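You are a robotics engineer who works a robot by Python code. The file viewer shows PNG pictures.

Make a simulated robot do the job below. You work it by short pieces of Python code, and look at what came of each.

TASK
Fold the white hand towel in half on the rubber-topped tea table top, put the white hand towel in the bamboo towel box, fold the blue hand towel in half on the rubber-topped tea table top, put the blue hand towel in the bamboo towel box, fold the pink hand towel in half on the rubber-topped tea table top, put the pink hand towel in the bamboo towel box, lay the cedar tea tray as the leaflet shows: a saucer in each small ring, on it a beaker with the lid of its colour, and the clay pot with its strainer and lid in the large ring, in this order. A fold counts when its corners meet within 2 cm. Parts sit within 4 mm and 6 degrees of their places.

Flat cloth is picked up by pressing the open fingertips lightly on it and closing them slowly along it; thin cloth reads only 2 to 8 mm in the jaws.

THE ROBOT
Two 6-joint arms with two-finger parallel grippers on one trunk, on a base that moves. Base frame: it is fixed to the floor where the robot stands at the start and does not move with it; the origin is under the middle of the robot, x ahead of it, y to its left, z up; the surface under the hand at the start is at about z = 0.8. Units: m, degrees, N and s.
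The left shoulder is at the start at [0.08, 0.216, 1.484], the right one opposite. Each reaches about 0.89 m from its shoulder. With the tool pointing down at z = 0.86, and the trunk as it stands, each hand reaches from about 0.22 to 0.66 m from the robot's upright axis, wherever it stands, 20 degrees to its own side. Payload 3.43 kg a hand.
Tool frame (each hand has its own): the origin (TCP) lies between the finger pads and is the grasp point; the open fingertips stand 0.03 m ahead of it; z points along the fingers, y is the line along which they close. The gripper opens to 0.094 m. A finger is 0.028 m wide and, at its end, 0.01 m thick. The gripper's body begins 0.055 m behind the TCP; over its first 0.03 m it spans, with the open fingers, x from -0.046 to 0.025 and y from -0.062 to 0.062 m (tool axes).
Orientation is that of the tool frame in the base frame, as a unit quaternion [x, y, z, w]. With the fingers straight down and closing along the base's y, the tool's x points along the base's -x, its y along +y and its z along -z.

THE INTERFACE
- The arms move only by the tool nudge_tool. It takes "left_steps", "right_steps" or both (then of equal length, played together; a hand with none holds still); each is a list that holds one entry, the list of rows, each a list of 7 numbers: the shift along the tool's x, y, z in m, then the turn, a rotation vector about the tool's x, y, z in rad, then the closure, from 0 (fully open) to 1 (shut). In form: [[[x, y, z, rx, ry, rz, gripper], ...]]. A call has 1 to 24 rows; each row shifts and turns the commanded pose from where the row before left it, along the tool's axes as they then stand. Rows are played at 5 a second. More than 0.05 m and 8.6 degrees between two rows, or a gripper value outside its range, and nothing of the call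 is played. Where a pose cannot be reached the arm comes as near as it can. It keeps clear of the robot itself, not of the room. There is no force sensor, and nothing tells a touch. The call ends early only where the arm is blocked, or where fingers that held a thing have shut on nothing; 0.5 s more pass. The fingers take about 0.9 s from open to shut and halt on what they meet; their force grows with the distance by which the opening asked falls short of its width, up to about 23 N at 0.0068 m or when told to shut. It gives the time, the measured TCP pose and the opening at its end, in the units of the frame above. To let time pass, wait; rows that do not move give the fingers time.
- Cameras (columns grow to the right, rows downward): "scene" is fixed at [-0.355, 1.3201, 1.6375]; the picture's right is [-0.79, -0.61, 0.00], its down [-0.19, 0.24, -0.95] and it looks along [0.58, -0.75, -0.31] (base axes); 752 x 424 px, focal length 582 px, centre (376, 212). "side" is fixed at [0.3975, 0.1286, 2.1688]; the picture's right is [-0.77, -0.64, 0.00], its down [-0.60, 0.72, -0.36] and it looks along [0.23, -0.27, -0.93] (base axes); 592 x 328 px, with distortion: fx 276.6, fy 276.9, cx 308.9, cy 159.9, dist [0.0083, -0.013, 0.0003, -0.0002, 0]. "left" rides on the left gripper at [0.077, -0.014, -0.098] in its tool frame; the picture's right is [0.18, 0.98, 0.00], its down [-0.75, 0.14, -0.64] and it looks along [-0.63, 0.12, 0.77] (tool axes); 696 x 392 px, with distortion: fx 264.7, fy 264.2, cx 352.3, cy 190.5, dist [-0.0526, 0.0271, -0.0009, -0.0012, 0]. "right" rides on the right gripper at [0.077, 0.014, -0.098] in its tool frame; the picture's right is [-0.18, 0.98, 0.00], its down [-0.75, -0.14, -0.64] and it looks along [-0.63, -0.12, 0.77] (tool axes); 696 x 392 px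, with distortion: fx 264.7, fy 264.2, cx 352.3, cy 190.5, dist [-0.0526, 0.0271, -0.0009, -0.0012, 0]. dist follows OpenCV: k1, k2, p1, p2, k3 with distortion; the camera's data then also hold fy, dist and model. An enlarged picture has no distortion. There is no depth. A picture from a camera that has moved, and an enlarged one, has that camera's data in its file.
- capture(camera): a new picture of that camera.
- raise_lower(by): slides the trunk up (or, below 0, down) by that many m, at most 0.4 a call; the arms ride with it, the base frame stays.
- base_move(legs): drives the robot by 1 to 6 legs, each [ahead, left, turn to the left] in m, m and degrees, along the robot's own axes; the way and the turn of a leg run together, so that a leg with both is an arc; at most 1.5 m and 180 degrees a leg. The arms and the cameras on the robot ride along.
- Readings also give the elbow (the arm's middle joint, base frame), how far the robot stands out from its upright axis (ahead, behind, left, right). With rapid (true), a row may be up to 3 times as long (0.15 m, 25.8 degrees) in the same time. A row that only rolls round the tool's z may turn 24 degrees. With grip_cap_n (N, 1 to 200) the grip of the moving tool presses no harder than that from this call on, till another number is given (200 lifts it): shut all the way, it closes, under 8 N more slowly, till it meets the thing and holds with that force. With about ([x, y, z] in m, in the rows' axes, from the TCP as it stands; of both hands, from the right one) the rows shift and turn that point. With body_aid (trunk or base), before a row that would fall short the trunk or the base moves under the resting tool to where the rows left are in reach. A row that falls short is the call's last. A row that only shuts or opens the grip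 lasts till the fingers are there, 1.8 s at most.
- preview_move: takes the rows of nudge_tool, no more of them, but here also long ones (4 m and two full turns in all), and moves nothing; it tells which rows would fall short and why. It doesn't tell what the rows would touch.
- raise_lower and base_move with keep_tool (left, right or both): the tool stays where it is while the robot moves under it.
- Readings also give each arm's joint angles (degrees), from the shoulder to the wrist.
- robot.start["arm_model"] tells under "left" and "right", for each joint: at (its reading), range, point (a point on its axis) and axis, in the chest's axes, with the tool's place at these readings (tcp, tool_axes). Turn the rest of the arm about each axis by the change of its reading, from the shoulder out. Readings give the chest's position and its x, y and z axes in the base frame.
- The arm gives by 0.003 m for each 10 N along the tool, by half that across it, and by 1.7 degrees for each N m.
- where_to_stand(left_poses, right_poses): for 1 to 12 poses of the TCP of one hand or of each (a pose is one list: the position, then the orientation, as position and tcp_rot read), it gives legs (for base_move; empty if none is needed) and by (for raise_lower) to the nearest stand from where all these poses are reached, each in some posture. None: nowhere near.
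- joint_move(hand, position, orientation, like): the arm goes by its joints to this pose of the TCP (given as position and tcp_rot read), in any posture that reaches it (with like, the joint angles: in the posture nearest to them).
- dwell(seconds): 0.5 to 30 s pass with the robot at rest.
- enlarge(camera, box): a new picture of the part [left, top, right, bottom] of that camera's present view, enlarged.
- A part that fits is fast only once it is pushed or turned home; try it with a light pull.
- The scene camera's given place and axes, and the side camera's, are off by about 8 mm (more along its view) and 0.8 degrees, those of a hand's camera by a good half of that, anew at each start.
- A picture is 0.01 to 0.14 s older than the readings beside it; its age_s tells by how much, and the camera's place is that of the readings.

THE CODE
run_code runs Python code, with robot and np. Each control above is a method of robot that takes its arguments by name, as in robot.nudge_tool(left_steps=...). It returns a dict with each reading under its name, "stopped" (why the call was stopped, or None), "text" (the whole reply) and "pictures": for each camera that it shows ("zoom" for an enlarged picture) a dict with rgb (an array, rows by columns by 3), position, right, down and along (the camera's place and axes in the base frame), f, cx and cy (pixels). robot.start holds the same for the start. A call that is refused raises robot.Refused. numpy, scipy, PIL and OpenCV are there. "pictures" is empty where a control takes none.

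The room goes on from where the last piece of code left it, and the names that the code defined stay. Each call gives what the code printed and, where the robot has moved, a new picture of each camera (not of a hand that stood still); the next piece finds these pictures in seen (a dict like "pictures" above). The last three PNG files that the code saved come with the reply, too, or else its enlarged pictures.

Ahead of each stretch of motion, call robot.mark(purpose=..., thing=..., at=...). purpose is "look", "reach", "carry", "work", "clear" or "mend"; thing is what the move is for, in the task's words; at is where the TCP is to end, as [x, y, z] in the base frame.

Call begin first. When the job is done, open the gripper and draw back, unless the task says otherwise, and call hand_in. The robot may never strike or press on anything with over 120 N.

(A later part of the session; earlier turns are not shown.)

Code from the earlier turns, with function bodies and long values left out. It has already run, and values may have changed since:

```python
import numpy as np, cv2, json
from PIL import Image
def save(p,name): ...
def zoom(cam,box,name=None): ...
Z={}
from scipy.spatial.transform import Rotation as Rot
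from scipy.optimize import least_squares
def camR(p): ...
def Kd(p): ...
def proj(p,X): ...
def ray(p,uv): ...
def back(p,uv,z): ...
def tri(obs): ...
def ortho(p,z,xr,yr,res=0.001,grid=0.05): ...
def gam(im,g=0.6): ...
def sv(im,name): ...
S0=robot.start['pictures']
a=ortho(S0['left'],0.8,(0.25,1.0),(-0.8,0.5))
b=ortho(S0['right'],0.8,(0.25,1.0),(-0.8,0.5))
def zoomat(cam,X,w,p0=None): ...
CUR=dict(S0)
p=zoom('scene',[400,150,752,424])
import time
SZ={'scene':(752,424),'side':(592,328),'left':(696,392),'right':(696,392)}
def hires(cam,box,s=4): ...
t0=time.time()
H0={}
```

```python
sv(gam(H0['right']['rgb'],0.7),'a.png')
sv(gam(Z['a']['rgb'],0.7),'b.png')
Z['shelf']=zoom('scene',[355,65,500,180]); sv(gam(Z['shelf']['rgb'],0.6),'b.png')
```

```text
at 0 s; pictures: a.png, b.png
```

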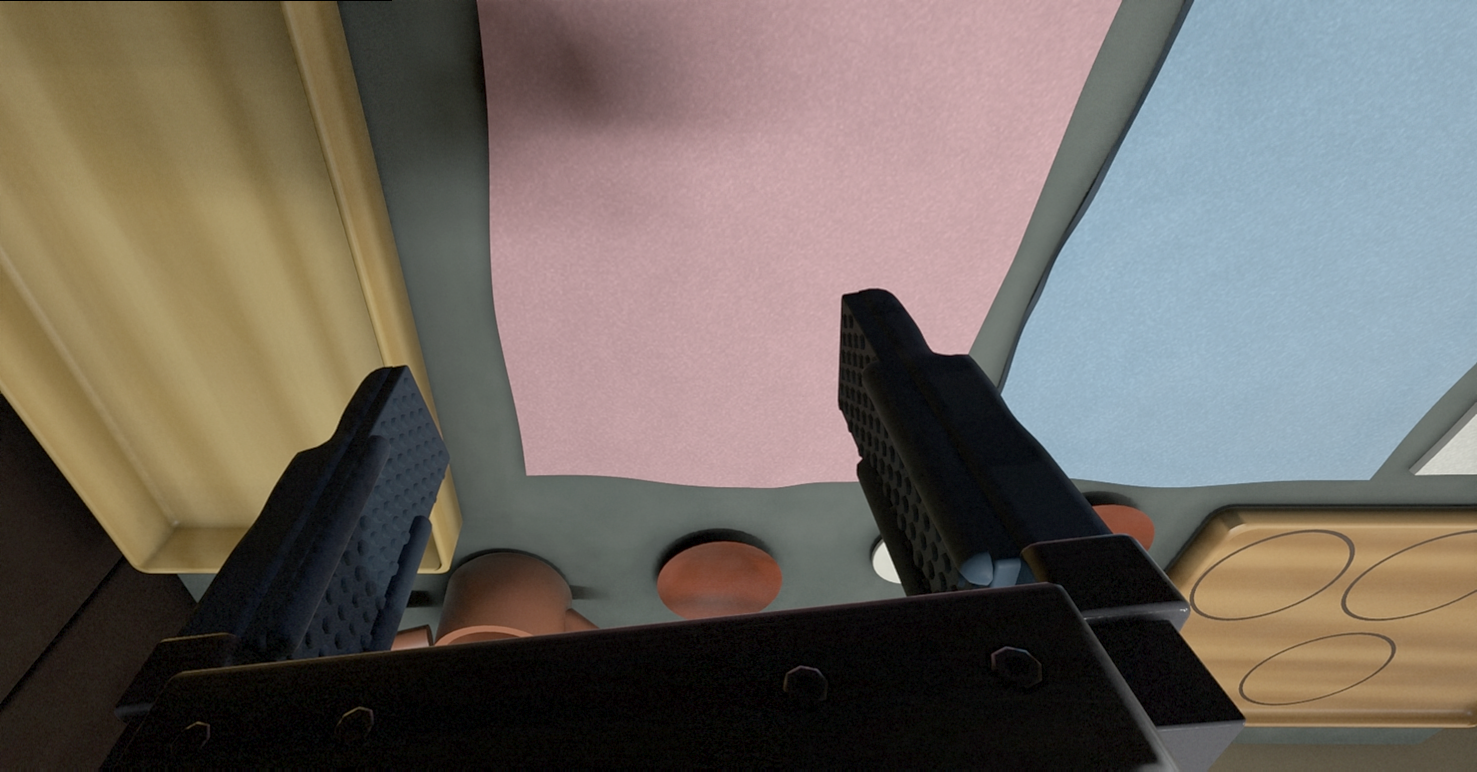

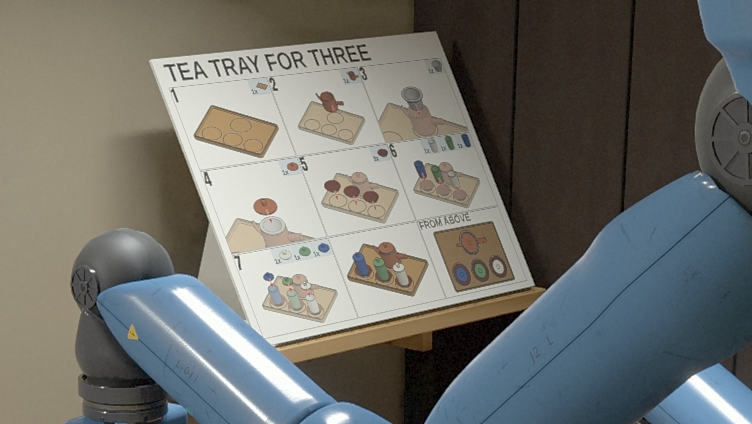

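```python
from scipy.ndimage import map_coordinates, gaussian_filter
def pose_of(r,h): return np.array(r[h+'_position'],float),Rot.from_quat(r[h+'_tcp_rot'])
CAL={c:np.zeros(6) for c in SZ}
def cal(p,c=None,C=None):
    c=c or p['cam']; d=(C or CAL)[c]; R=camR(p)
    U,_,Vt=np.linalg.svd(R); R=U@Vt
    q=dict(p); q['position']=np.array(p['position'])+d[:3]@R
    R2=Rot.from_rotvec(d[3:]).as_matrix().T@R
    q['right'],q['down'],q['along']=R2; return q
IM={'sc0':H0['scene'],'sd0':H0['side'],'l0':H0['left'],'r0':H0['right']}
PO=[]  # (point,img,uv,sigma)
def addp(img,d,s=1.0):
    for k,uv in d.items(): PO.append((k,img,np.array(uv,float),s))
addp('sc0',dict(wFL=(372,829),wFR=(714,697),wNR=(1002,853),wNL=(649,1024),bFL=(741,683),bFR=(1024,571),bNR=(1314,701),bNL=(1029,836),pFL=(1045,556),pFR=(1281,465),pNR=(1571,572),pNL=(1336,683),kW=(964,510),kG=(807,488),kB=(1282,331),kP=(1073,335),tNL=(638,1061),tFL=(43,666),tNR=(1799,476)),1.5)
addp('sd0',dict(wFL=(256,980),wNL=(416,1216),bFR=(682,638),bNR=(849,835),pFL=(699,619),pFR=(876,480),pNR=(1044,659),pNL=(866,814),kW=(647,576),kG=(543,536),kB=(903,279),kP=(752,279),tNL=(408,1243),tFL=(48,733),tNR=(1229,506)),1.5)
addp('l0',dict(pFL=(269,98),bFR=(322,110),bFL=(752,266),wFR=(790,274),kW=(295,230),kG=(407,392)),1.5)
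addp('r0',dict(pFR=(526,475),bFL=(1370,479),wFR=(1416,474)),1.5)
def circ(c,r,n=72,a0=0,a1=360):
    a=np.radians(np.linspace(a0,a1,n,endpoint=(a1-a0<360))); return np.c_[c[0]+r*np.cos(a),c[1]+r*np.sin(a),np.full(n,c[2])]
def ell_from(p,pts,z):
    P=back(p,pts,z)[:,:2]; A=np.c_[2*P,np.ones(len(P))]; s=np.linalg.lstsq(A,(P**2).sum(1),rcond=None)[0]; return np.array([s[0],s[1],z]),np.sqrt(s[2]+s[0]**2+s[1]**2)
def trace(p,c,r,mode='dark',win=6,n=90,thr=8,a0=0,a1=360,chan=None):
    im=p['rgb'].astype(float)
    g=gaussian_filter(im.mean(2) if chan is None else im@np.array(chan,float),0.7)
    U=proj(p,circ(c,r,n,a0,a1)); U2=proj(p,circ(c,r*1.02,n,a0,a1)); U3=proj(p,circ(c,r,n,a0+0.5,a1+0.5))
    T=U3-U; N=np.c_[T[:,1],-T[:,0]]; N/=np.linalg.norm(N,axis=1,keepdims=True); N*=np.sign(((U2-U)*N).sum(1))[:,None]
    ts=np.arange(-win,win+.01,0.25); out=[]
    for u,nn in zip(U,N):
        q=u+ts[:,None]*nn
        if q.min()<1 or q[:,0].max()>g.shape[1]-2 or q[:,1].max()>g.shape[0]-2: continue
        v=map_coordinates(g,[q[:,1],q[:,0]],order=1)
        if mode=='dark':
            base=np.linspace(v[:4].mean(),v[-4:].mean(),len(v)); s=base-v; i=np.argmax(s)
            if s[i]<thr or abs(v[:4].mean()-v[-4:].mean())>0.9*s[i]: continue
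        else:
            s=np.gradient(v)*4; s={'up':s,'down':-s,'abs':abs(s)}[mode]; i=np.argmax(s)
            if s[i]<thr: continue
        if i<2 or i>len(ts)-3: continue
        lo=i
        while lo>0 and s[lo-1]>0.5*s[i]: lo-=1
        hi=i
        while hi<len(ts)-1 and s[hi+1]>0.5*s[i]: hi+=1
        w=s[lo:hi+1]-0.5*s[i]; out.append(u+nn*(ts[lo:hi+1]*w).sum()/w.sum())
    return np.array(out).reshape(-1,2)
def robust_circle(p,pts,z,tol=1.0):
    P=back(p,pts,z)[:,:2]; c,r=ell_from(p,pts,z)
    sc=np.linalg.norm(c-p['position'])/p['f']
    s=least_squares(lambda x:(np.linalg.norm(P-x[:2],axis=1)-x[2])/sc,[c[0],c[1],r],loss='cauchy',f_scale=0.7)
    k=abs(s.fun)<tol*2.0; return np.array([s.x[0],s.x[1],z]),s.x[2],pts[k]
def fit_ring(p,seed,z,mode='dark',wins=(9,6),**kw):
    c,r=ell_from(p,seed,z)
    for w in wins:
        pts=trace(p,c,r,mode,w,**kw); c,r,pts=robust_circle(p,pts,z)
    return c,r,pts
CO=[] # (circle,img,pts)
seeds={'sc0':{'rL':[(297,747),(456,733),(385,703),(360,775)],'rM':[(448,687),(600,678),(530,649),(510,716)],'rR':[(588,634),(733,627),(665,599),(650,661)],'rP':[(340,630),(498,620),(425,591),(410,659)]},
'sd0':{'rL':[(208,865),(306,860),(258,814),(255,912)],'rM':[(302,792),(350,741),(345,837),(315,757)],'rR':[(392,720),(486,715),(440,673),(470,751)],'rP':[(232,705),(334,700),(285,654),(280,753)]},
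'l0':{'rL':[(919,458),(1036,448),(985,408),(970,498)],'rM':[(790,413),(912,415),(850,364),(850,464)],'rR':[(776,380),(705,315),(720,426),(672,322)],'rP':[(748,513),(864,517),(805,473),(808,556)]},
'r0':{'rR':[(1193,602),(1353,545),(1315,531),(1230,619)],'rM':[(1344,603),(1380,619),(1470,533),(1390,556)],'rP':[(1241,690),(1393,645),(1355,633),(1280,704)]}}
for im,dd in seeds.items():
    for k,s in dd.items():
        c,r,pts=fit_ring(IM[im],np.array(s,float),0.81); CO.append((k,im,pts)); print(im,k,c.round(4),round(r,4),len(pts))
```

```text
sc0 rL [0.8655 0.2401 0.81  ] 0.0482 75
sc0 rM [0.8483 0.1291 0.81  ] 0.0482 75
sc0 rR [0.8312 0.0179 0.81  ] 0.0484 75
sc0 rP [0.9639 0.11   0.81  ] 0.0522 90
sd0 rL [0.8452 0.2551 0.81  ] 0.0473 90
sd0 rM [0.8269 0.1468 0.81  ] 0.0473 63
sd0 rR [0.8086 0.0386 0.81  ] 0.0473 67
sd0 rP [0.9408 0.1277 0.81  ] 0.0512 90
l0 rL [0.8518 0.2446 0.81  ] 0.0469 90
l0 rM [0.833  0.1373 0.81  ] 0.047 90
l0 rR [0.8141 0.0298 0.81  ] 0.0469 64
l0 rP [0.9458 0.1169 0.81  ] 0.0508 90
r0 rR [0.8178 0.029  0.81  ] 0.0475 86
r0 rM [0.8372 0.1382 0.81  ] 0.0476 61
r0 rP [0.9512 0.118  0.81  ] 0.0516 90
at 0 s; pictures: none, as the robot has not moved
```

```python
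def crops(items,name,half=40,k=5,g=0.55,cols=4):
    tiles=[]
    for it in items:
        p,uv=it[0],np.array(it[1]); marks=it[2] if len(it)>2 else []
        x0,y0=int(uv[0])-half,int(uv[1])-half
        M=np.array([[k,0,-k*x0],[0,k,-k*y0]],float)
        t=cv2.warpAffine(gam(p['rgb'],g),M,(2*half*k,2*half*k),flags=cv2.INTER_CUBIC)
        st=10 if half<=50 else (20 if half<=120 else 50)
        for x in range((x0//st+1)*st,x0+2*half,st):
            cv2.line(t,((x-x0)*k,0),((x-x0)*k,6),(255,255,0),1); cv2.putText(t,str(x),((x-x0)*k-12,16),0,0.33,(255,255,0),1)
        for y in range((y0//st+1)*st,y0+2*half,st):
            cv2.line(t,(0,(y-y0)*k),(6,(y-y0)*k),(255,255,0),1); cv2.putText(t,str(y),(8,(y-y0)*k+4),0,0.33,(255,255,0),1)
        for m in marks: cv2.circle(t,(int(round((m[0]-x0)*k)),int(round((m[1]-y0)*k))),2,(0,255,0),-1)
        tiles.append(t)
    cols=min(cols,len(tiles))
    while len(tiles)%cols: tiles.append(np.zeros_like(tiles[0]))
    sv(np.vstack([np.hstack(tiles[i:i+cols]) for i in range(0,len(tiles),cols)]),name)
def tips(r,h,op=None):
    P,R=pose_of(r,h); o=(op or r[h+'_opening'])/2
    return P+R.apply([[sx*0.014,sy*(o+t),0.03] for sy in (1,-1) for t in (0,0.01) for sx in (1,-1)])
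s=robot.start
it=[]
for im,h in [('sc0','left'),('sc0','right'),('l0','left'),('r0','right')]:
    U=proj(IM[im],tips(s,h)); print(im,h,U.round(1).tolist())
    it+= [(IM[im],U[:4].mean(0),U),(IM[im],U[4:].mean(0),U)]
crops(it[:4],'a.png',40,5,0.45); crops(it[4:],'b.png',80,3,0.4,2)
```

```text
sc0 left [[775.5, 359.3], [736.9, 348.9], [763.9, 364.2], [725.3, 353.7], [879.0, 315.3], [841.0, 305.8], [889.5, 310.9], [851.6, 301.4]]
sc0 right [[1425.1, 359.3], [1387.0, 350.6], [1418.1, 363.5], [1379.8, 354.8], [1489.0, 321.3], [1451.7, 313.3], [1495.5, 317.4], [1458.3, 309.5]]
l0 left [[1075.1, 359.3], [1032.0, 454.4], [1116.4, 366.3], [1069.1, 460.0], [651.4, 287.1], [654.5, 397.6], [602.1, 278.7], [611.1, 391.0]]
r0 right [[836.8, 287.0], [834.1, 398.4], [886.5, 278.5], [877.8, 391.8], [410.0, 360.0], [454.1, 455.9], [368.5, 367.1], [416.8, 461.5]]
at 0 s; pictures: a.png, b.png
```

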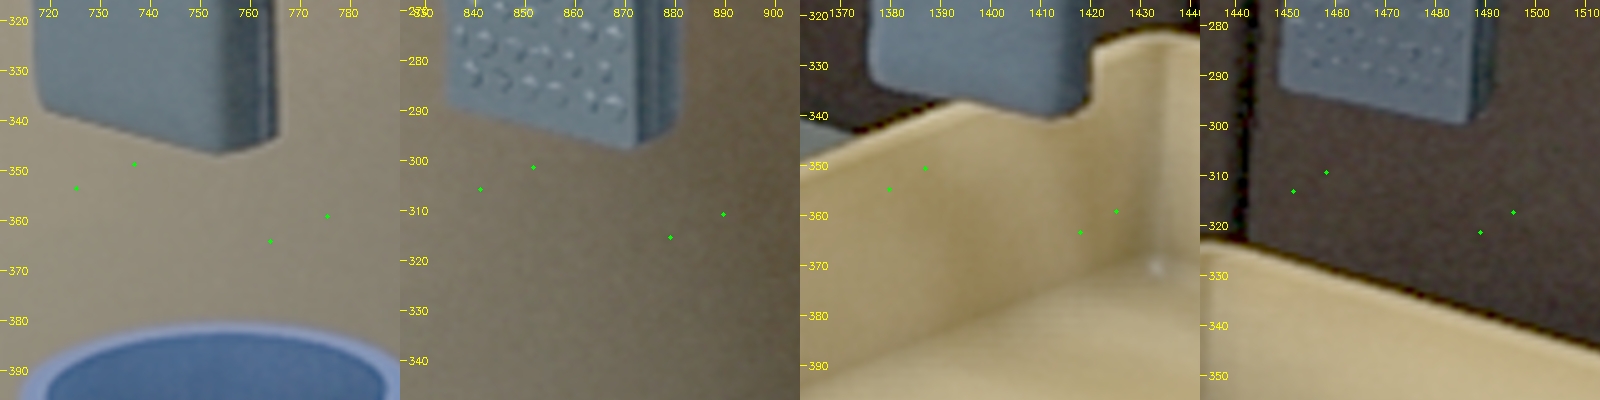

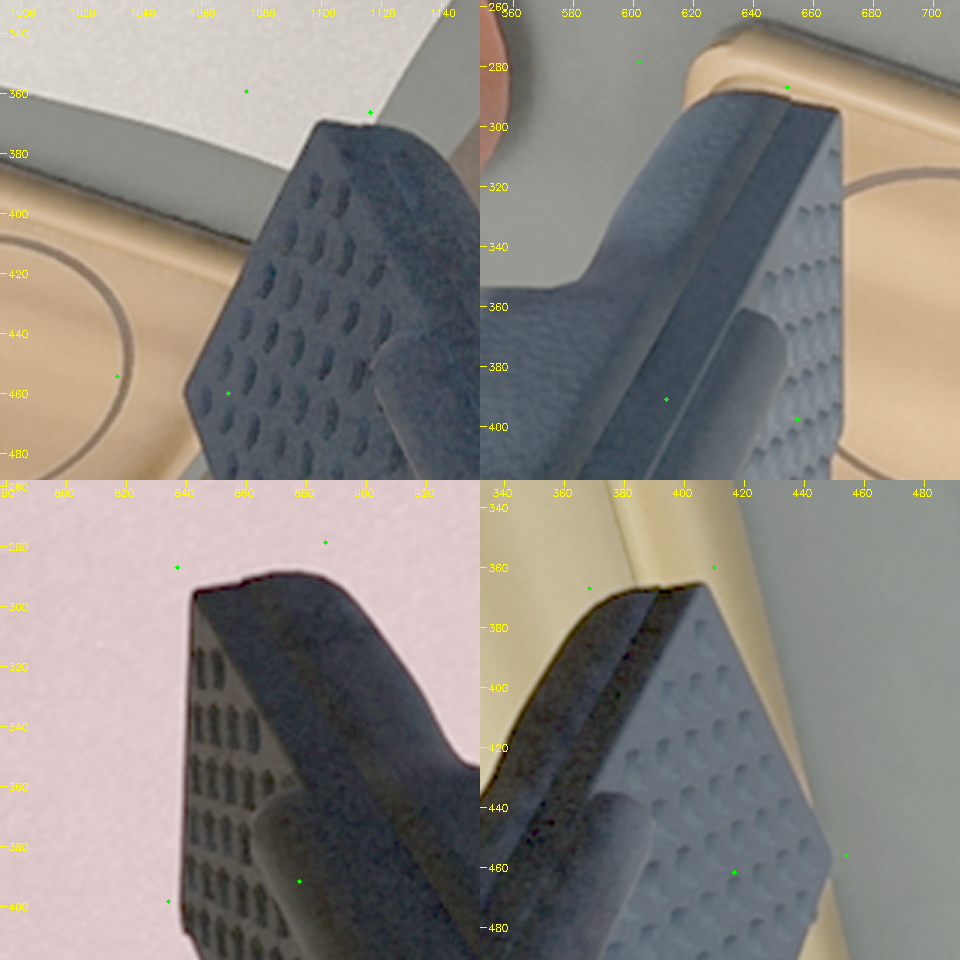

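```python
FO=[] # (img, hand, reading, sx, sy, uv, sigma)
s=robot.start
for im,h,L in [('l0','left',[(1,1,1098.5,368.5),(-1,1,1053.5,460),(1,-1,669.5,294),(-1,-1,670.5,402)]),('r0','right',[(1,1,842,294.5),(-1,1,838,403),(1,-1,407.5,365),(-1,-1,450,458)]),
               ('sc0','left',[(1,-1,872.5,298),(-1,-1,834.5,289),(1,1,766.5,343.5)]),('sc0','right',[(1,-1,1486.5,300),(-1,-1,1449,292.5),(1,1,1420.5,338)])]:
    for sx,sy,u,v in L: FO.append((im,h,pose_of(s,h),sx,sy,np.array([u,v]),1.5))
ZG={k:'towel' for k in 'wFL wFR wNR wNL bFL bFR bNR bNL pFL pFR pNR pNL'.split()}; ZG.update(tNL='table',tFL='table',tNR='table',rL='tray',rM='tray',rR='tray',rP='tray')
PTS={};CIR={}
def BA(verbose=True):
    cams=list(SZ); pn=sorted({o[0] for o in PO}); cn=sorted({o[0] for o in CO}); gs=sorted(set(ZG.values())); hi=[k for k in IM if IM[k]['cam'] in('left','right')]
    x0=[*np.concatenate([CAL[c] for c in cams]),0.0135,0.047,0.03]; ip={};ic={};ig={};ii={}
    for k in pn:
        ip[k]=len(x0); o=[(cal(IM[i]),uv) for kk,i,uv,_ in PO if kk==k]
        x0+=list(PTS[k]) if k in PTS else list(tri(o)[0] if len(o)>1 else back(o[0][0],o[0][1],0.805)[0])
    for k in cn:
        ic[k]=len(x0)
        if k in CIR: x0+=list(CIR[k])
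        else:
            o=[q for q in CO if q[0]==k][0]; c,r=ell_from(cal(IM[o[1]]),o[2],0.82); x0+=[*c,r]
    for g in gs: ig[g]=len(x0); x0.append(0.805)
    for k in hi: ii[k]=len(x0); x0+=[0]*6
    nrm={id(o):np.c_[(o[2]-[IM[o[1]]['cx'],IM[o[1]]['cy']])/IM[o[1]]['f'],np.ones(len(o[2]))] if 'dist' not in IM[o[1]] else ray(IM[o[1]],o[2])@camR(IM[o[1]]).T for o in CO}
    def res(x,parts=False):
        C={c:x[6*i:6*i+6] for i,c in enumerate(cams)}; Q={}
        for k,p in IM.items():
            Q[k]=cal(p,C={p['cam']:C[p['cam']]+x[ii[k]:ii[k]+6]}) if k in ii else cal(p,C=C)
        R=[];nm=[]
        for c in cams:
            sg=np.array([.006,.006,.012,.012,.012,.012])*(1 if c in('scene','side') else 0.5); R.append(C[c]/sg); nm.append('prior '+c)
        for k in hi: R.append(x[ii[k]:ii[k]+6]/np.array([.0005]*3+[.0012]*3)); nm.append('pose '+k)
        w,o,z=x[24:27]; R.append(np.array([(w-.0135)/.001,(o-.047)/.0005,(z-.03)/.0005])); nm.append('pad')
        for k,i,uv,sg in PO: R.append((proj(Q[i],x[ip[k]:ip[k]+3])[0]-uv)/sg); nm.append(k+' '+i)
        for i,h,(P,Rr),sx,sy,uv,sg in FO:
            q=cal(IM[i],C=C); R.append((proj(q,P+Rr.apply([sx*w,sy*o,z]))[0]-uv)/sg); nm.append('tip '+i+h)
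        for ob in CO:
            k,i,pts=ob; q=Q[i]; c=x[ic[k]:ic[k]+4]; v=nrm[id(ob)]@camR(q); P=q['position']+v*((c[2]-q['position'][2])/v[:,2])[:,None]
            sc=np.linalg.norm(c[:3]-q['position'])/q['f']
            R.append((np.linalg.norm(P[:,:2]-c[:2],axis=1)-c[3])/sc/(0.5*np.sqrt(max(1,len(pts)/8)))); nm.append(k+' '+i)
        for k,g in ZG.items():
            j=ip.get(k,ic.get(k))
            if j is not None: R.append(np.array([(x[j+2]-x[ig[g]])/(0.0002 if g=='tray' else 0.0007)])); nm.append('z '+k)
        return (R,nm) if parts else np.concatenate(R)
    sol=least_squares(res,np.array(x0),x_scale=0.01,loss='soft_l1',f_scale=2.0); x=sol.x
    sd=np.sqrt(np.diag(np.linalg.pinv(sol.jac.T@sol.jac)))
    for i,c in enumerate(cams): CAL[c]=x[6*i:6*i+6].copy()
    for k in pn: PTS[k]=x[ip[k]:ip[k]+3].copy()
    for k in cn: CIR[k]=x[ic[k]:ic[k]+4].copy()
    if verbose:
        print('cost',sol.cost,len(sol.fun),'pad',x[24:27].round(4))
        for i,c in enumerate(cams): print(c,(CAL[c][:3]*1000).round(1),np.degrees(CAL[c][3:]).round(2),'sd',(sd[6*i:6*i+3]*1000).round(1),np.degrees(sd[6*i+3:6*i+6]).round(2))
        for g in gs: print(g,x[ig[g]].round(4),sd[ig[g]].round(4))
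        for k in cn: print(k,CIR[k].round(4),(sd[ic[k]:ic[k]+4]*1000).round(1))
        R,nm=res(x,True); print('big',[(n,round(float(np.linalg.norm(r)),1)) for r,n in zip(R,nm) if np.linalg.norm(r)>2.2])
    return x
x=BA()
for k,v in PTS.items(): print(k,v.round(4))
```

```text
cost 16.826479831528093 1368 pad [0.0136 0.0476 0.0299]
scene [ 1.5  2.5 13.3] [-0.26  0.1   0.44] sd [3.2 1.8 3.8] [0.06 0.11 0.05]
side [-2.6 -0.9  2.2] [0.48 0.16 0.26] sd [4.  4.9 2.5] [0.2  0.16 0.11]
left [-5.4 -2.5  0.6] [-0.4   0.3  -0.17] sd [0.5 0.5 1. ] [0.13 0.15 0.1 ]
right [ 0.6 -1.6  0.7] [-0.17 -0.23 -0.15] sd [0.4 0.5 1.1] [0.12 0.11 0.1 ]
table 0.7978 0.0014
towel 0.8049 0.0011
tray 0.8078 0.001
rL [0.8555 0.2437 0.8078 0.0474] [1.1 1.1 1.  0.1]
rM [0.8368 0.1353 0.8078 0.0474] [1.1 0.9 1.  0.1]
rP [0.9511 0.1156 0.8077 0.0514] [1.3 1.  1.1 0.1]
rR [0.8181 0.027  0.8078 0.0474] [1.  0.8 1.  0.1]
big [('prior left', 2.5)]
bFL [0.7307 0.0502 0.8048]
bFR [ 0.6846 -0.1955  0.8048]
bNL [0.4749 0.1008 0.8049]
bNR [ 0.4286 -0.144   0.8047]
kB [ 0.7589 -0.6768  0.8246]
kG [ 0.8632 -0.184   0.8251]
kP [ 0.8913 -0.5672  0.8247]
kW [ 0.7512 -0.2197  0.8247]
pFL [ 0.6842 -0.2225  0.8051]
pFR [ 0.6376 -0.4663  0.805 ]
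pNL [ 0.4286 -0.1717  0.805 ]
pNR [ 0.3826 -0.4157  0.8049]
tFL [1.1159 0.2901 0.7978]
tNL [0.5117 0.3911 0.7977]
tNR [ 0.326  -0.6888  0.7979]
wFL [0.7779 0.3199 0.8054]
wFR [0.7312 0.0755 0.8049]
wNL [0.5217 0.3707 0.8047]
wNR [0.4763 0.1254 0.8049]
at 0 s; pictures: none, as the robot has not moved
```

```python
TH=np.radians(-9.8); RT=Rot.from_euler('z',TH)
def W2T(X): return RT.inv().apply(X)
def T2W(X): return RT.apply(X)
np.set_printoptions(suppress=True,precision=4,linewidth=150)
sc,sd=cal(IM['sc0']),cal(IM['sd0'])
for k,v in PTS.items(): print(k,W2T(v))
for k,v in CIR.items(): print(k,W2T(v[:3]),v[3])
def tt(name,a,b,A=None,B=None):
    X,e=tri([(A or sc,a),(B or sd,b)]); print(name,W2T(X),np.round(e,4)); return X
tt('box FL',(1280,384),(884,409)); tt('box FR',(1432,324),(1013,306)); tt('box NR',(1771,424),(1221,496))
print('box NL top',W2T(back(sc,(1621,497),0.842)),'bottom',W2T(back(sc,(1619,549),0.799)))
print('box FR floor',W2T(back(sc,(1433,371),0.804)),W2T(back(cal(IM['r0']),(175,523),0.804)),W2T(tri([(sc,(1433,371)),(cal(IM['r0']),(175,523))])[0]))
sh=cal(Z['shelf'],'scene')
tt('shelf R',(546,289),(1023,37),sh); tt('leaf BL',(264,342),(658,296),sh); tt('leaf BR',(535,285),(1010,38),sh)
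print('shelf FL',W2T(back(sd,(655,309),1.13)),'BL',W2T(back(sd,(497,149),1.13)))
s0=cal(S0['side'],'side')
print('wall right floor',W2T(back(s0,[(860/2,478/2),(955/2,575/2)],0)))
print('wall back floor',W2T(back(sd,[(0,1065),(170,928)],0.0)))
print('base front',back(sd,[(1013,950),(935,983)],0.1),back(sd,[(1013,968),(990,1032),(815,1170)],0.3))
tt('tray FL',(126,668),(95,767));tt('tray FR',(572,508),(386,548));tt('tray NR',(798,614),(527,719));tt('tray NL',(337,799),(231,956))
tt('lamp',(0,0),(0,0)) if 0 else None
```

```text
bFL [0.7115 0.1738 0.8048]
bFR [ 0.7078 -0.0761  0.8048]
bNL [0.4508 0.1801 0.8049]
bNR [ 0.4469 -0.0689  0.8047]
kB [ 0.8631 -0.5378  0.8246]
kG [ 0.8819 -0.0344  0.8251]
kP [ 0.9748 -0.4072  0.8247]
kW [ 0.7776 -0.0887  0.8247]
pFL [ 0.7121 -0.1028  0.8051]
pFR [ 0.7077 -0.351   0.805 ]
pNL [ 0.4516 -0.0963  0.805 ]
pNR [ 0.4478 -0.3446  0.8049]
tFL [1.0502 0.4758 0.7978]
tNL [0.4377 0.4725 0.7977]
tNR [ 0.4385 -0.6233  0.7979]
wFL [0.7121 0.4476 0.8054]
wFR [0.7077 0.1989 0.8049]
wNL [0.451  0.454  0.8047]
wNR [0.448  0.2047 0.8049]
rL [0.8015 0.3857 0.8078] 0.04738605086672732
rM [0.8016 0.2758 0.8078] 0.04738183539540929
rP [0.9175 0.2758 0.8077] 0.05137873793994048
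rR [0.8016 0.1658 0.8078] 0.04737654949118968
box FL [ 0.7518 -0.3996  0.8446] [0.0007 0.0007]
box FR [ 0.7528 -0.5937  0.8453] [0.0012 0.0012]
box NR [ 0.4499 -0.5971  0.8438] [0.0003 0.0003]
box NL top [[ 0.4505 -0.4041  0.842 ]] bottom [[ 0.4542 -0.4127  0.799 ]]
box FR floor [[ 0.7527 -0.5966  0.804 ]] [[ 0.7509 -0.5933  0.804 ]] [ 0.7483 -0.5905  0.8067]
shelf R [ 0.8562 -0.6166  1.1594] [0.0001 0.0001]
leaf BL [ 0.8566 -0.183   1.1705] [0.0019 0.0019]
leaf BR [ 0.8602 -0.6021  1.1653] [0. 0.]
shelf FL [[ 0.8695 -0.1867  1.13  ]] BL [[ 1.0912 -0.1851  1.13  ]]
wall right floor [[-0.0686 -0.6356  0.    ]
 [-0.5086 -0.6361  0.    ]]
wall back floor [[1.0561 0.9506 0.    ]
 [1.0595 0.6544 0.    ]]
base front [[ 0.1605 -0.3064  0.1   ]
 [ 0.2204 -0.1976  0.1   ]] [[ 0.1708 -0.2457  0.3   ]
 [ 0.1485 -0.1623  0.3   ]
 [ 0.222   0.1075  0.3   ]]
tray FL [0.981  0.4539 0.814 ] [0.0002 0.0002]
tray FR [0.9821 0.0992 0.818 ] [0.0013 0.0013]
tray NR [0.7403 0.0993 0.818 ] [0.0002 0.0002]
tray NL [0.7417 0.4517 0.8155] [0.0003 0.0003]
at 0 s; pictures: none, as the robot has not moved
```

```python
AM=robot.start['arm_model']
def rod(a,t):
    K=np.array([[0,-a[2],a[1]],[a[2],0,-a[0]],[-a[1],a[0],0]]); return np.eye(3)+np.sin(t)*K+(1-np.cos(t))*K@K
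MOD={}
for h in AM:
    m=AM[h]; ax=np.array(m['axis'],float); n=np.linalg.norm(ax,axis=1); n[n==0]=1
    MOD[h]=dict(at=np.array(m['at']),pt=np.array(m['point']),ax=ax/n[:,None],tcp=np.array(m['tcp']),R=Rot.from_matrix(np.array(m['tool_axes']).T).as_matrix(),rg=np.array(m['range']))
def fk(h,q):
    m=MOD[h]; R=np.eye(3); t=np.zeros(3); P=[]
    for i in range(7):
        P.append(R@m['pt'][i]+t)
        if i==2: continue
        Ri=rod(m['ax'][i],np.radians(q[i]-m['at'][i])); t=R@(m['pt'][i]-Ri@m['pt'][i])+t; R=R@Ri
    return R@m['tcp']+t,R@m['R'],np.array(P)
JI=[0,1,3,4,5,6]
def ik(h,stand,P,R,q0):
    # stand=(u,v,heading deg,chest z) and P,R in table frame
    Rc=Rot.from_euler('z',stand[2],degrees=True); c=np.array([stand[0],stand[1],stand[3]])
    p=Rc.inv().apply(np.array(P)-c); Rm=(Rc.inv()*R).as_matrix(); rg=MOD[h]['rg'][JI]
    def f(x):
        q=np.zeros(7); q[JI]=x; a,b,_=fk(h,q); return np.r_[(a-p),0.3*Rot.from_matrix(b.T@Rm).as_rotvec()]
    s=least_squares(f,np.clip(np.array(q0,float)[JI],rg[:,0]+.1,rg[:,1]-.1),bounds=(rg[:,0],rg[:,1]),xtol=1e-6,ftol=1e-8,gtol=1e-12,max_nfev=60)
    q=np.zeros(7); q[JI]=s.x; return q,np.linalg.norm(s.fun),Rc.apply(fk(h,q)[2])+c
DOWN=Rot.from_quat([0,1,0,0])
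def ori(yaw=0,pitch=0,az=0):
    # table frame; fingers lean towards azimuth az by pitch
    ax=np.array([np.sin(np.radians(az)),-np.cos(np.radians(az)),0])
    return Rot.from_rotvec(ax*np.radians(pitch))*Rot.from_euler('z',yaw,degrees=True)*DOWN
print(ori(0,30).apply([0,0,1]))
def seg(a,b,n=6): return np.linspace(a,b,n)
def spheres(J,P,R):
    S=[(p,0.06) for p in seg(J[1],J[3],6)]+[(p,0.048) for p in seg(J[3],J[5],7)]+[(J[3],0.065)]
    S+=[(P+R.apply([0,0,-z]),0.042) for z in (0.16,0.13)]
    S+=[(P+R.apply([-0.01,y,z]),0.036) for y in(-0.03,0,0.03) for z in (-0.1,-0.08)]+[(P+R.apply([0.08,0,-0.105]),0.028)]
    return np.array([np.r_[p,r] for p,r in S])
def clear(S):
    d={'wallR':(S[:,1]-S[:,3]+0.636).min(),'wallB':(1.056-S[:,0]-S[:,3]).min()}
    def box(lo,hi): return (np.linalg.norm(np.maximum(0,np.maximum(np.array(lo)-S[:,:3],S[:,:3]-np.array(hi))),axis=1)-S[:,3]).min()
    d['table']=box([0.438,-0.623,0.76],[1.05,0.474,0.80]); d['shelf']=box([0.845,-0.625,1.14],[1.06,-0.17,1.5]); d['box']=box([0.45,-0.6,0.8],[0.753,-0.40,0.845])
    return d
QN={'left':np.array([0,20,0,90,0,-100,0.]),'right':np.array([0,20,0,90,0,-100,0.])}
def check(stand,poses,q0=None,show=True):
    q=dict(q0 or QN); out=[]
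    for ps in poses:
        SS={};txt=''
        for h,(P,R) in ps.items():
            q[h],e,J=ik(h,stand,P,R,q[h]); SS[h]=spheres(J,np.array(P),R); c=clear(SS[h]); k=min(c,key=c.get)
            txt+=f"{h[0]} e{e*1000:.0f} {np.round(q[h][JI]).astype(int)} {k} {c[k]:.3f} | "
        if len(SS)==2:
            A,B=SS.values(); txt+='gap %.3f'%(np.linalg.norm(A[:,None,:3]-B[None,:,:3],axis=2)-A[:,None,3]-B[None,:,3]).min()
        if show: print(txt)
    return q
def foldposes(vc,half=0.085,p0=-10,p1=70):
    out=[]
    for s in np.linspace(0,1,6):
        a=np.pi*s; R=ori(0,p0+(p1-p0)*s); tip=np.array([0.58+0.12*np.cos(a),0,0.805+0.11*np.sin(a)+0.02*s]); P=tip-R.apply([0,0,0.03])
        out.append({'left':(P+[0,vc+half,0],R),'right':(P+[0,vc-half,0],R)})
    return out
for st in [(0.05,0.326,0,1.25),(0.1,0.326,0,1.3),(0.03,0.326,0,1.2)]:
    print(st); check(st,foldposes(0.326))
```

```text
[ 0.5    0.    -0.866]
(0.05, 0.326, 0, 1.25)
l e0 [ -12   51   43    2 -104   12] table 0.076 | r e0 [ -12   51   43    2 -104   12] table 0.076 | gap 0.038
l e0 [ -14   36   83   -2 -114   13] table 0.129 | r e0 [ -14   36   83   -2 -114   13] table 0.129 | gap 0.038
l e1 [ -18   23  114   -7 -115   14] table 0.129 | r e1 [ -18   23  114   -7 -115   14] table 0.128 | gap 0.038
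l e0 [ -26    4  135  -16 -103   17] table 0.155 | r e0 [ -26    4  135  -16 -103   17] table 0.155 | gap 0.038
l e0 [-39 -19 139 -31 -76  34] table 0.122 | r e0 [-39 -19 139 -31 -76  34] table 0.122 | gap 0.038
l e0 [-50 -30 124 -62 -55  69] table 0.070 | r e0 [-50 -30 124 -62 -55  69] table 0.070 | gap 0.038
(0.1, 0.326, 0, 1.3)
l e0 [ -13   39   57    2 -105   14] table 0.076 | r e0 [ -13   39   57    2 -105   14] table 0.076 | gap 0.038
l e0 [ -15   26   92   -2 -112   15] table 0.140 | r e0 [ -15   26   92   -2 -112   15] table 0.139 | gap 0.038
l e0 [ -21   12  120   -8 -111   16] table 0.155 | r e0 [ -20   12  120   -8 -111   16] table 0.153 | gap 0.038
l e0 [-31  -8 137 -18 -95  24] table 0.155 | r e0 [-31  -8 137 -18 -95  24] table 0.155 | gap 0.038
l e0 [-49 -29 136 -40 -71  50] table 0.122 | r e0 [-49 -29 136 -40 -71  50] table 0.122 | gap 0.038
l e0 [-66 -33 117 -71 -65  88] table 0.070 | r e0 [-66 -33 117 -71 -65  88] table 0.070 | gap 0.038
(0.03, 0.326, 0, 1.2)
l e0 [ -12   57   40    2 -107   12] table 0.076 | r e0 [ -12   57   40    2 -107   12] table 0.076 | gap 0.038
l e14 [ -14   43   79   -2 -115   13] table 0.107 | r e14 [ -14   43   79   -2 -115   13] table 0.107 | gap 0.038
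l e25 [ -17   28  111   -7 -115   13] table 0.101 | r e25 [ -17   28  111   -7 -115   13] table 0.101 | gap 0.038
l e0 [ -24   13  135  -16 -112   14] table 0.155 | r e0 [ -24   13  135  -16 -112   14] table 0.155 | gap 0.038
l e0 [-36 -11 144 -28 -85  26] table 0.122 | r e0 [-35 -11 144 -28 -85  26] table 0.122 | gap 0.038
l e0 [-45 -27 132 -53 -56  56] table 0.070 | r e0 [-45 -27 132 -53 -56  56] table 0.070 | gap 0.038
at 0 s; pictures: none, as the robot has not moved
```

```python
def carry(c,ang,z,half=0.088,yl=90,yr=90,pitch=0):
    d=Rot.from_euler('z',ang,degrees=True).apply([0,half,0]); c=np.array([c[0],c[1],z])
    return {'left':(c+d,ori(yl+ang,pitch,ang)),'right':(c-d,ori(yr+ang,pitch,ang))}
q=check((0.08,0.326,0,1.3),[carry((0.57,0.326),0,0.83),carry((0.57,0.326),0,0.98),carry((0.56,0.28),-30,0.99,pitch=5),carry((0.55,0.25),-60,0.99,pitch=5)])
for st in [(0.10,-0.25,-30,1.3),(0.09,-0.24,-35,1.3)]:
    print(st); check(st,[carry((0.6,-0.35),-90,1.0),carry((0.6,-0.43),-90,0.97),carry((0.6,-0.5),-90,0.92),carry((0.6,-0.55),-90,0.84)],q)
p=hires('side',[320,200,480,328],4); sv(gam(p['rgb'],0.6),'a.png'); Z['base']=p
```

```text
l e0 [ -17   13   98    0 -111  107] table 0.074 | r e0 [ -17   13   98    0 -111  -73] table 0.074 | gap 0.022
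l e88 [ -17   16  110    0 -115  107] table 0.157 | r e88 [ -17   16  110    0 -115  -73] table 0.155 | gap 0.022
l e60 [ -22   25  102    1 -115   83] table 0.150 | r e93 [ -17    3  128   -5 -115  -46] table 0.196 | gap 0.022
l e41 [ -27   34   89    3 -115   59] table 0.167 | r e105 [ -20   -4  135   -6 -115  -15] table 0.219 | gap 0.022
(0.1, -0.25, -30, 1.3)
l e84 [  -1   27   98    0 -115   31] shelf 0.109 | r e89 [ -46   25  101    0 -115   16] wallR 0.100 | gap -0.021
l e42 [  -8   35   84    0 -115   38] shelf 0.102 | r e74 [ -36   21  104    0 -115    6] wallR 0.100 | gap -0.002
l e0 [ -14   40   71    0 -111   44] wallR 0.070 | r e40 [ -27   19  101    0 -115   -3] wallR 0.070 | gap 0.022
l e0 [-17  47  44   0 -91  47] wallR 0.020 | r e0 [ -21   18   93    0 -111   -9] wallR 0.020 | gap 0.022
(0.09, -0.24, -35, 1.3)
l e86 [   4   26   99    0 -115   30] shelf 0.110 | r e78 [ -48   30   94    0 -115   13] wallR 0.114 | gap -0.022
l e45 [  -3   34   85    0 -115   38] shelf 0.102 | r e63 [ -39   26   96    0 -115    4] wallR 0.114 | gap -0.003
l e0 [  -9   39   73    0 -112   44] wallR 0.070 | r e29 [ -31   25   94    0 -115   -4] wallR 0.070 | gap 0.022
l e0 [-12  45  47   0 -92  47] wallR 0.020 | r e0 [ -25   23   85    0 -108  -10] wallR 0.020 | gap 0.022
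at 0 s; pictures: a.png
```

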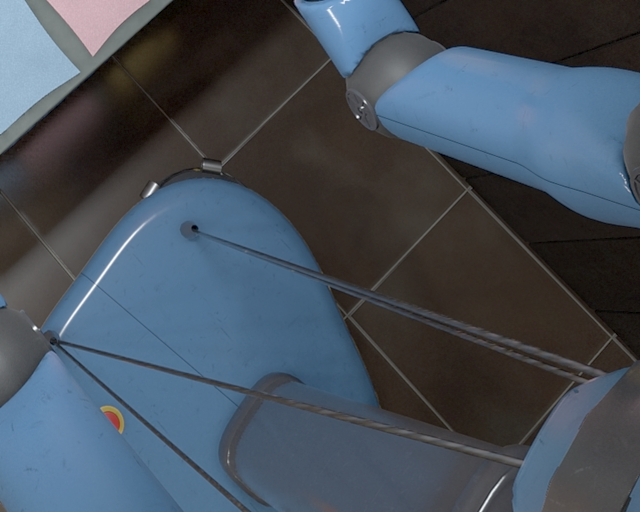

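```python
from scipy.interpolate import PchipInterpolator
from scipy.spatial.transform import Slerp
LAST=dict(robot.start); CMD={}; GR={'left':0.094,'right':0.094}
def tpose(h,r=None):
    P,R=pose_of(r or LAST,h); return W2T(P),RT.inv()*R
def sync(hs=('left','right')):
    for h in hs: CMD[h]=tpose(h)
sync()
def stand():
    c=W2T(LAST['chest position']); a=LAST['chest axes'][0]; return (c[0],c[1],np.degrees(np.arctan2(a[1],a[0])-TH),c[2])
def qnow(): return {h:np.array(LAST[h+'_joint angles'],float) for h in('left','right')}
def report(r,hs=('left','right')):
    if r.get('stopped'): print('STOPPED',r['stopped'])
    for h in hs:
        P,R=tpose(h); print(h,'at',P,'err mm',((P-CMD[h][0])*1000).round(1),'deg',np.degrees((R*CMD[h][1].inv()).as_rotvec()).round(1),'open',r[h+'_opening'],'q',r[h+'_joint angles'])
    print('stand',np.round(stand(),4),'t',r['clock'])
def upd(r):
    global LAST
    LAST={**LAST,**{k:v for k,v in r.items() if k!='pictures'}}
def traj(keys,v=0.2,w=38,ease=0.5,n=None):
    # keys: {hand:[(P,R,opening),...]}, the same number for each hand; starts at the commanded pose
    K={h:[(CMD[h][0],CMD[h][1],GR[h])]+[(np.array(k[0],float),k[1],k[2]) for k in ks] for h,ks in keys.items()}
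    m=len(next(iter(K.values())))
    d=[max(max(np.linalg.norm(k[i+1][0]-k[i][0])/v,np.degrees((k[i+1][1]*k[i][1].inv()).magnitude())/w,abs(k[i+1][2]-k[i][2])/0.12,0.02) for k in K.values()) for i in range(m-1)]
    t=np.r_[0,np.cumsum(d)]; T=t[-1]
    N=n or int(np.ceil((T+min(ease,T))/0.2))
    while True:
        tau=np.linspace(0,1,400); a=min(0.5,ease/(N*0.2)); vel=np.minimum(1,np.minimum(tau,1-tau)/a+0.05); s=np.r_[0,np.cumsum((vel[1:]+vel[:-1])/2)]; s/=s[-1]
        ts=np.clip(np.interp(np.arange(1,N+1)/N,tau,s)*T,0,T); out={}; ok=True
        for h,k in K.items():
            P=PchipInterpolator(t,np.array([q[0] for q in k]))(ts); R=Slerp(t,Rot.concatenate([q[1] for q in k]))(ts); g=np.interp(ts,t,[q[2] for q in k])
            out[h]=[(P[i],R[i],g[i]) for i in range(N)]
            pp,rr=k[0][0],k[0][1]
            for p_,r_,_ in out[h]:
                if np.linalg.norm(p_-pp)>0.0495 or np.degrees((r_*rr.inv()).magnitude())>8.5: ok=False
                pp,rr=p_,r_
        if ok: return out
        N+=1
def torows(h,L,start=None):
    pp,rr=start or CMD[h]; rows=[]
    for p,r,g in L:
        rows.append([*map(float,rr.inv().apply(p-pp)),*map(float,(rr.inv()*r).as_rotvec()),float(np.clip(1-g/0.094,0,1))]); pp,rr=p,r
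    return rows
def play(T,quiet=False,**kw):
    N=len(next(iter(T.values()))); nc=int(np.ceil(N/24)); cuts=np.linspace(0,N,nc+1).round().astype(int)
    for a,b in zip(cuts[:-1],cuts[1:]):
        r=robot.nudge_tool(**{h+'_steps':[torows(h,L[a:b])] for h,L in T.items()},**kw); upd(r)
        for h,L in T.items(): CMD[h]=L[b-1][:2]; GR[h]=L[b-1][2]
        if r.get('stopped'): print(r['text']); break
    if not quiet: report(r,list(T))
    return r
def dry(T,every=3,st=None):
    N=len(next(iter(T.values()))); idx=sorted(set(list(range(0,N,every))+[N-1])); print('rows',N)
    return check(st or stand(),[{h:(T[h][i][:2] if h in T else CMD[h]) for h in('left','right')} for i in idx],qnow())
def prev(T):
    r=robot.preview_move(**{h+'_steps':[torows(h,L[:24])] for h,L in T.items()}); print(r['text'])
def mark(purpose,thing,P): robot.mark(purpose=purpose,thing=thing,at=[round(float(a),3) for a in T2W(np.array(P,float))])
def leg_to(u,v,hd,frm=None):
    s=frm or stand(); d=Rot.from_euler('z',-s[2],degrees=True).apply([u-s[0],v-s[1],0]); return [float(d[0]),float(d[1]),float(hd-s[2])]
print(stand(),CMD['left'][0],CMD['right'][0])
for st in [(0.06,-0.25,-50,1.41),(0.06,-0.22,-55,1.40)]:
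    print(st); check(st,[carry((0.6,-0.35),-90,0.99,pitch=5),carry((0.6,-0.43),-90,0.97),carry((0.6,-0.5),-90,0.92),carry((0.6,-0.55),-90,0.84)],q)
check((0.08,0.326,0,1.3),foldposes(0.326,p0=0,p1=75))
```

```text
(np.float64(0.0004111841093099993), np.float64(-3.0456990181935985e-05), np.float64(9.8), np.float64(1.4833999999999998)) [0.6008 0.2142 1.1179] [ 0.528  -0.2842  1.0151]
(0.06, -0.25, -50, 1.41)
l e6 [  29   17  101    5 -115   24] shelf 0.110 | r e0 [ -62   40   64   -5 -105   11] wallR 0.126 | gap -0.023
l e0 [  18   23   89    0 -112   32] shelf 0.109 | r e0 [ -52   37   65    0 -102    2] wallR 0.126 | gap 0.004
l e0 [ 11  29  71   0 -99  39] wallR 0.070 | r e0 [-45  37  56   0 -93  -5] wallR 0.070 | gap 0.016
l e0 [  7  39  38   0 -77  43] wallR 0.020 | r e0 [-40  47  23   0 -70 -10] wallR 0.020 | gap 0.022
(0.06, -0.22, -55, 1.4)
l e13 [  32   17  102    5 -115   25] shelf 0.111 | r e0 [ -63   42   61   -5 -104    6] wallR 0.167 | gap -0.024
l e0 [  22   24   89    0 -113   33] shelf 0.109 | r e0 [ -53   41   60    0 -101   -2] wallR 0.140 | gap 0.005
l e0 [  15   29   71    0 -101   40] wallR 0.070 | r e0 [-46  42  48   0 -91  -9] wallR 0.070 | gap 0.020
l e0 [ 11  39  40   0 -79  44] wallR 0.020 | r e11 [-41  53  12   0 -65 -14] wallR 0.020 | gap 0.022
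l e0 [ -14   35   65    0 -100   14] table 0.079 | r e0 [ -14   35   65    0 -100   14] table 0.079 | gap 0.038
l e0 [ -16   23   95   -4 -104   14] table 0.146 | r e0 [ -16   23   95   -4 -104   14] table 0.146 | gap 0.038
l e0 [ -21    9  120  -11 -101   16] table 0.167 | r e0 [ -21    9  120  -11 -101   16] table 0.167 | gap 0.038
l e0 [-31 -10 135 -21 -85  25] table 0.139 | r e0 [-31 -10 135 -21 -85  25] table 0.139 | gap 0.038
l e0 [-47 -28 132 -46 -63  53] table 0.112 | r e0 [-48 -28 132 -46 -63  53] table 0.112 | gap 0.038
l e0 [-61 -32 113 -78 -60  92] table 0.067 | r e0 [-61 -32 113 -78 -60  92] table 0.067 | gap 0.038
at 0 s; pictures: none, as the robot has not moved
```

```python
def leg_arc(u,v,hd,frm=None):
    s=frm or stand(); dt=hd-s[2]; k=1 if abs(dt)<1e-3 else (np.radians(dt)/2)/np.sin(np.radians(dt)/2)
    d=k*Rot.from_euler('z',-(s[2]+dt/2),degrees=True).apply([u-s[0],v-s[1],0]); return [float(d[0]),float(d[1]),float(dt)]
def drive(*targets,**kw):
    legs=[];s=stand()
    for t in targets: legs.append(leg_arc(*t,frm=s)); s=t
    r=robot.base_move(legs=legs,**kw); upd(r); sync()
    if r.get('stopped'): print(r['text'])
    print('legs',np.round(legs,3).tolist(),'stand',np.round(stand(),4),r['robot x, y, heading'],'t',r['clock']); return r
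def trunk(z,**kw):
    r=robot.raise_lower(by=float(z-stand()[3]),**kw); upd(r); sync()
    if r.get('stopped'): print(r['text'])
    print('trunk',np.round(stand(),4),{h:CMD[h][0] for h in CMD}); return r
mark('reach','white hand towel',[0.704,0.421,0.83])
r=drive((0.08,0.326,0)); print(r['text']); print(CMD['left'][0],CMD['right'][0])
```

```text
legs [[0.107, 0.318, -9.8]] stand [0.0761 0.3239 0.3895 1.4834] [0.1311, 0.3114, -9.5] t 2.4
clock: 2.4
left_position: [0.7682, 0.3114, 1.1187]
left_tcp_rot: [0.082, 0.997, 0.001, 0.001]
left_opening: 0.094
left_joint angles: [-11.0, 38.6, 0.0, 76.3, 0.0, -114.9, 11.0]
left_elbow: [0.485, 0.419, 1.223]
right_position: [0.5357, -0.1351, 1.0145]
right_tcp_rot: [0.078, 0.997, -0.001, -0.001]
right_opening: 0.094
right_joint angles: [21.4, 12.2, 0.0, 99.5, -0.2, -111.7, -21.9]
right_elbow: [0.272, 0.025, 1.137]
trunk travel left (down, up): [-0.815, 0.025]
robot x, y, heading: [0.1311, 0.3114, -9.5]
stands out: [0.67, 0.39, 0.36, 0.44]
chest position: [0.1301, 0.3062, 1.4834]
chest axes: [[0.9865, -0.1635, 0.0009], [0.1635, 0.9865, 0.002], [-0.0012, -0.0018, 1.0]]
[0.704  0.4376 1.1187] [ 0.5509 -0.0419  1.0145]
at 2 s; pictures: scene, right, left, side
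```

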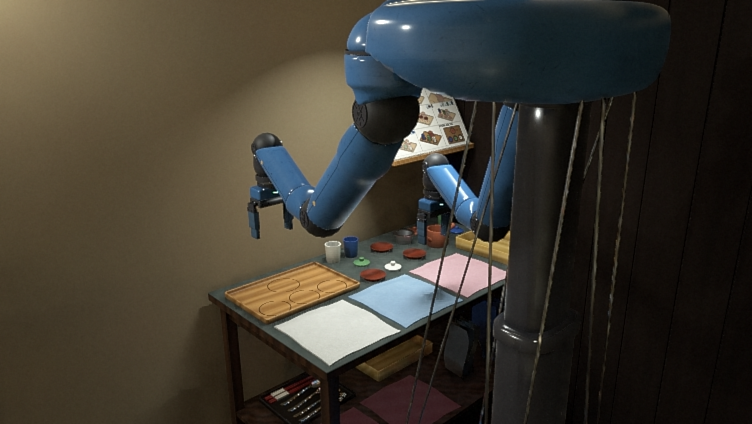

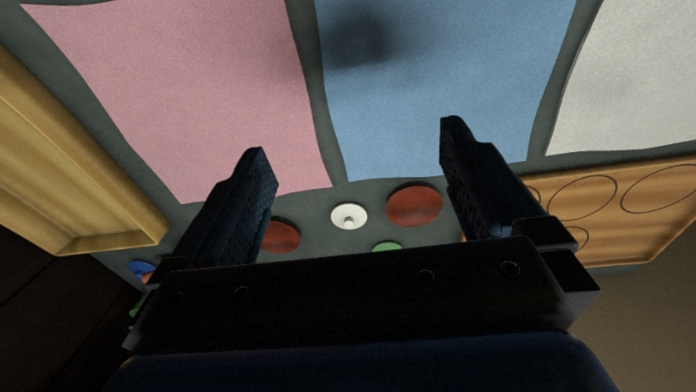

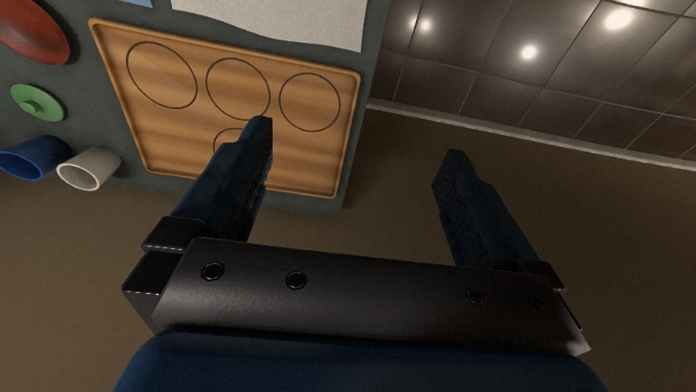

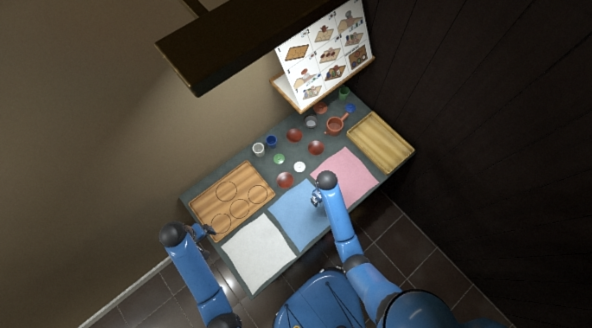

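```python
IM['l1']=hires('left',[0,0,420,230],2.5); IM['r1']=hires('right',[0,0,696,320],2.5); IM['sd1']=hires('side',[170,70,430,305],5)
def autoring(im,names,mode='dark',minpts=20,wins=(9,6),**kw):
    p=cal(IM[im])
    for k in names:
        c,r=CIR[k][:3],CIR[k][3]
        if (c-p['position'])@p['along']<0.03: continue
        try:
            for w in wins:
                pts=trace(p,c,r,mode,w,**kw)
                if len(pts)<minpts: raise ValueError
                c,r,pts=robust_circle(p,pts,c[2])
        except Exception: continue
        ok=len(pts)>=minpts and np.linalg.norm(c-CIR[k][:3])<0.006 and abs(r-CIR[k][3])<0.002
        print(im,k,len(pts),((W2T(c)-W2T(CIR[k][:3]))*1000).round(1),round((r-CIR[k][3])*1000,1),ok)
        if ok: CO.append((k,im,pts))
RINGS=['rL','rM','rR','rP']
autoring('l1',RINGS); autoring('r1',RINGS); autoring('sd1',RINGS)
def showpts(im,name,names=None,half=25,k=6,cols=5):
    p=cal(IM[im]); H,W=p['rgb'].shape[:2]; it=[];nn=[]
    for n in names or PTS:
        if (PTS[n]-p['position'])@p['along']<0.03: continue
        uv=proj(p,PTS[n])[0]
        if 5<uv[0]<W-5 and 5<uv[1]<H-5: it.append((p,uv,[uv])); nn.append((n,uv.round(1).tolist()))
    print(im,nn); crops(it,name,half,k,0.6,cols)
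showpts('l1','a.png'); showpts('r1','b.png')
```

```text
l1 rL 90 [-0.  -0.2  0. ] 0.0 True
l1 rM 82 [-0.1 -0.3  0. ] 0.0 True
l1 rR 90 [-0.2 -0.3  0. ] 0.0 True
l1 rP 25 [ 0.1 -0.2  0. ] 0.2 True
r1 rL 72 [-0.5  0.1  0. ] -0.0 True
r1 rM 77 [-0.5  0.1  0. ] -0.0 True
r1 rP 28 [-0.5  0.3  0. ] -0.1 True
sd1 rL 78 [ 0.1 -0.   0. ] 0.0 True
sd1 rM 90 [0.1 0.  0. ] 0.0 True
sd1 rR 90 [0. 0. 0.] 0.0 True
sd1 rP 90 [0. 0. 0.] -0.0 True
l1 [('bFL', [372.7, 17.5]), ('kG', [74.0, 268.5]), ('tFL', [836.5, 531.4]), ('wFL', [884.9, 131.7]), ('wFR', [422.2, 20.3])]
r1 [('bFL', [1293.1, 398.1]), ('bFR', [856.0, 451.1]), ('kB', [335.0, 687.0]), ('kG', [952.6, 641.8]), ('kP', [549.1, 741.4]), ('kW', [855.8, 555.3]), ('pFL', [814.6, 462.5]), ('pFR', [442.9, 505.9]), ('pNR', [71.6, 30.5]), ('tFL', [1565.0, 673.0]), ('wFR', [1342.8, 386.3])]
at 2 s; pictures: a.png, b.png
```

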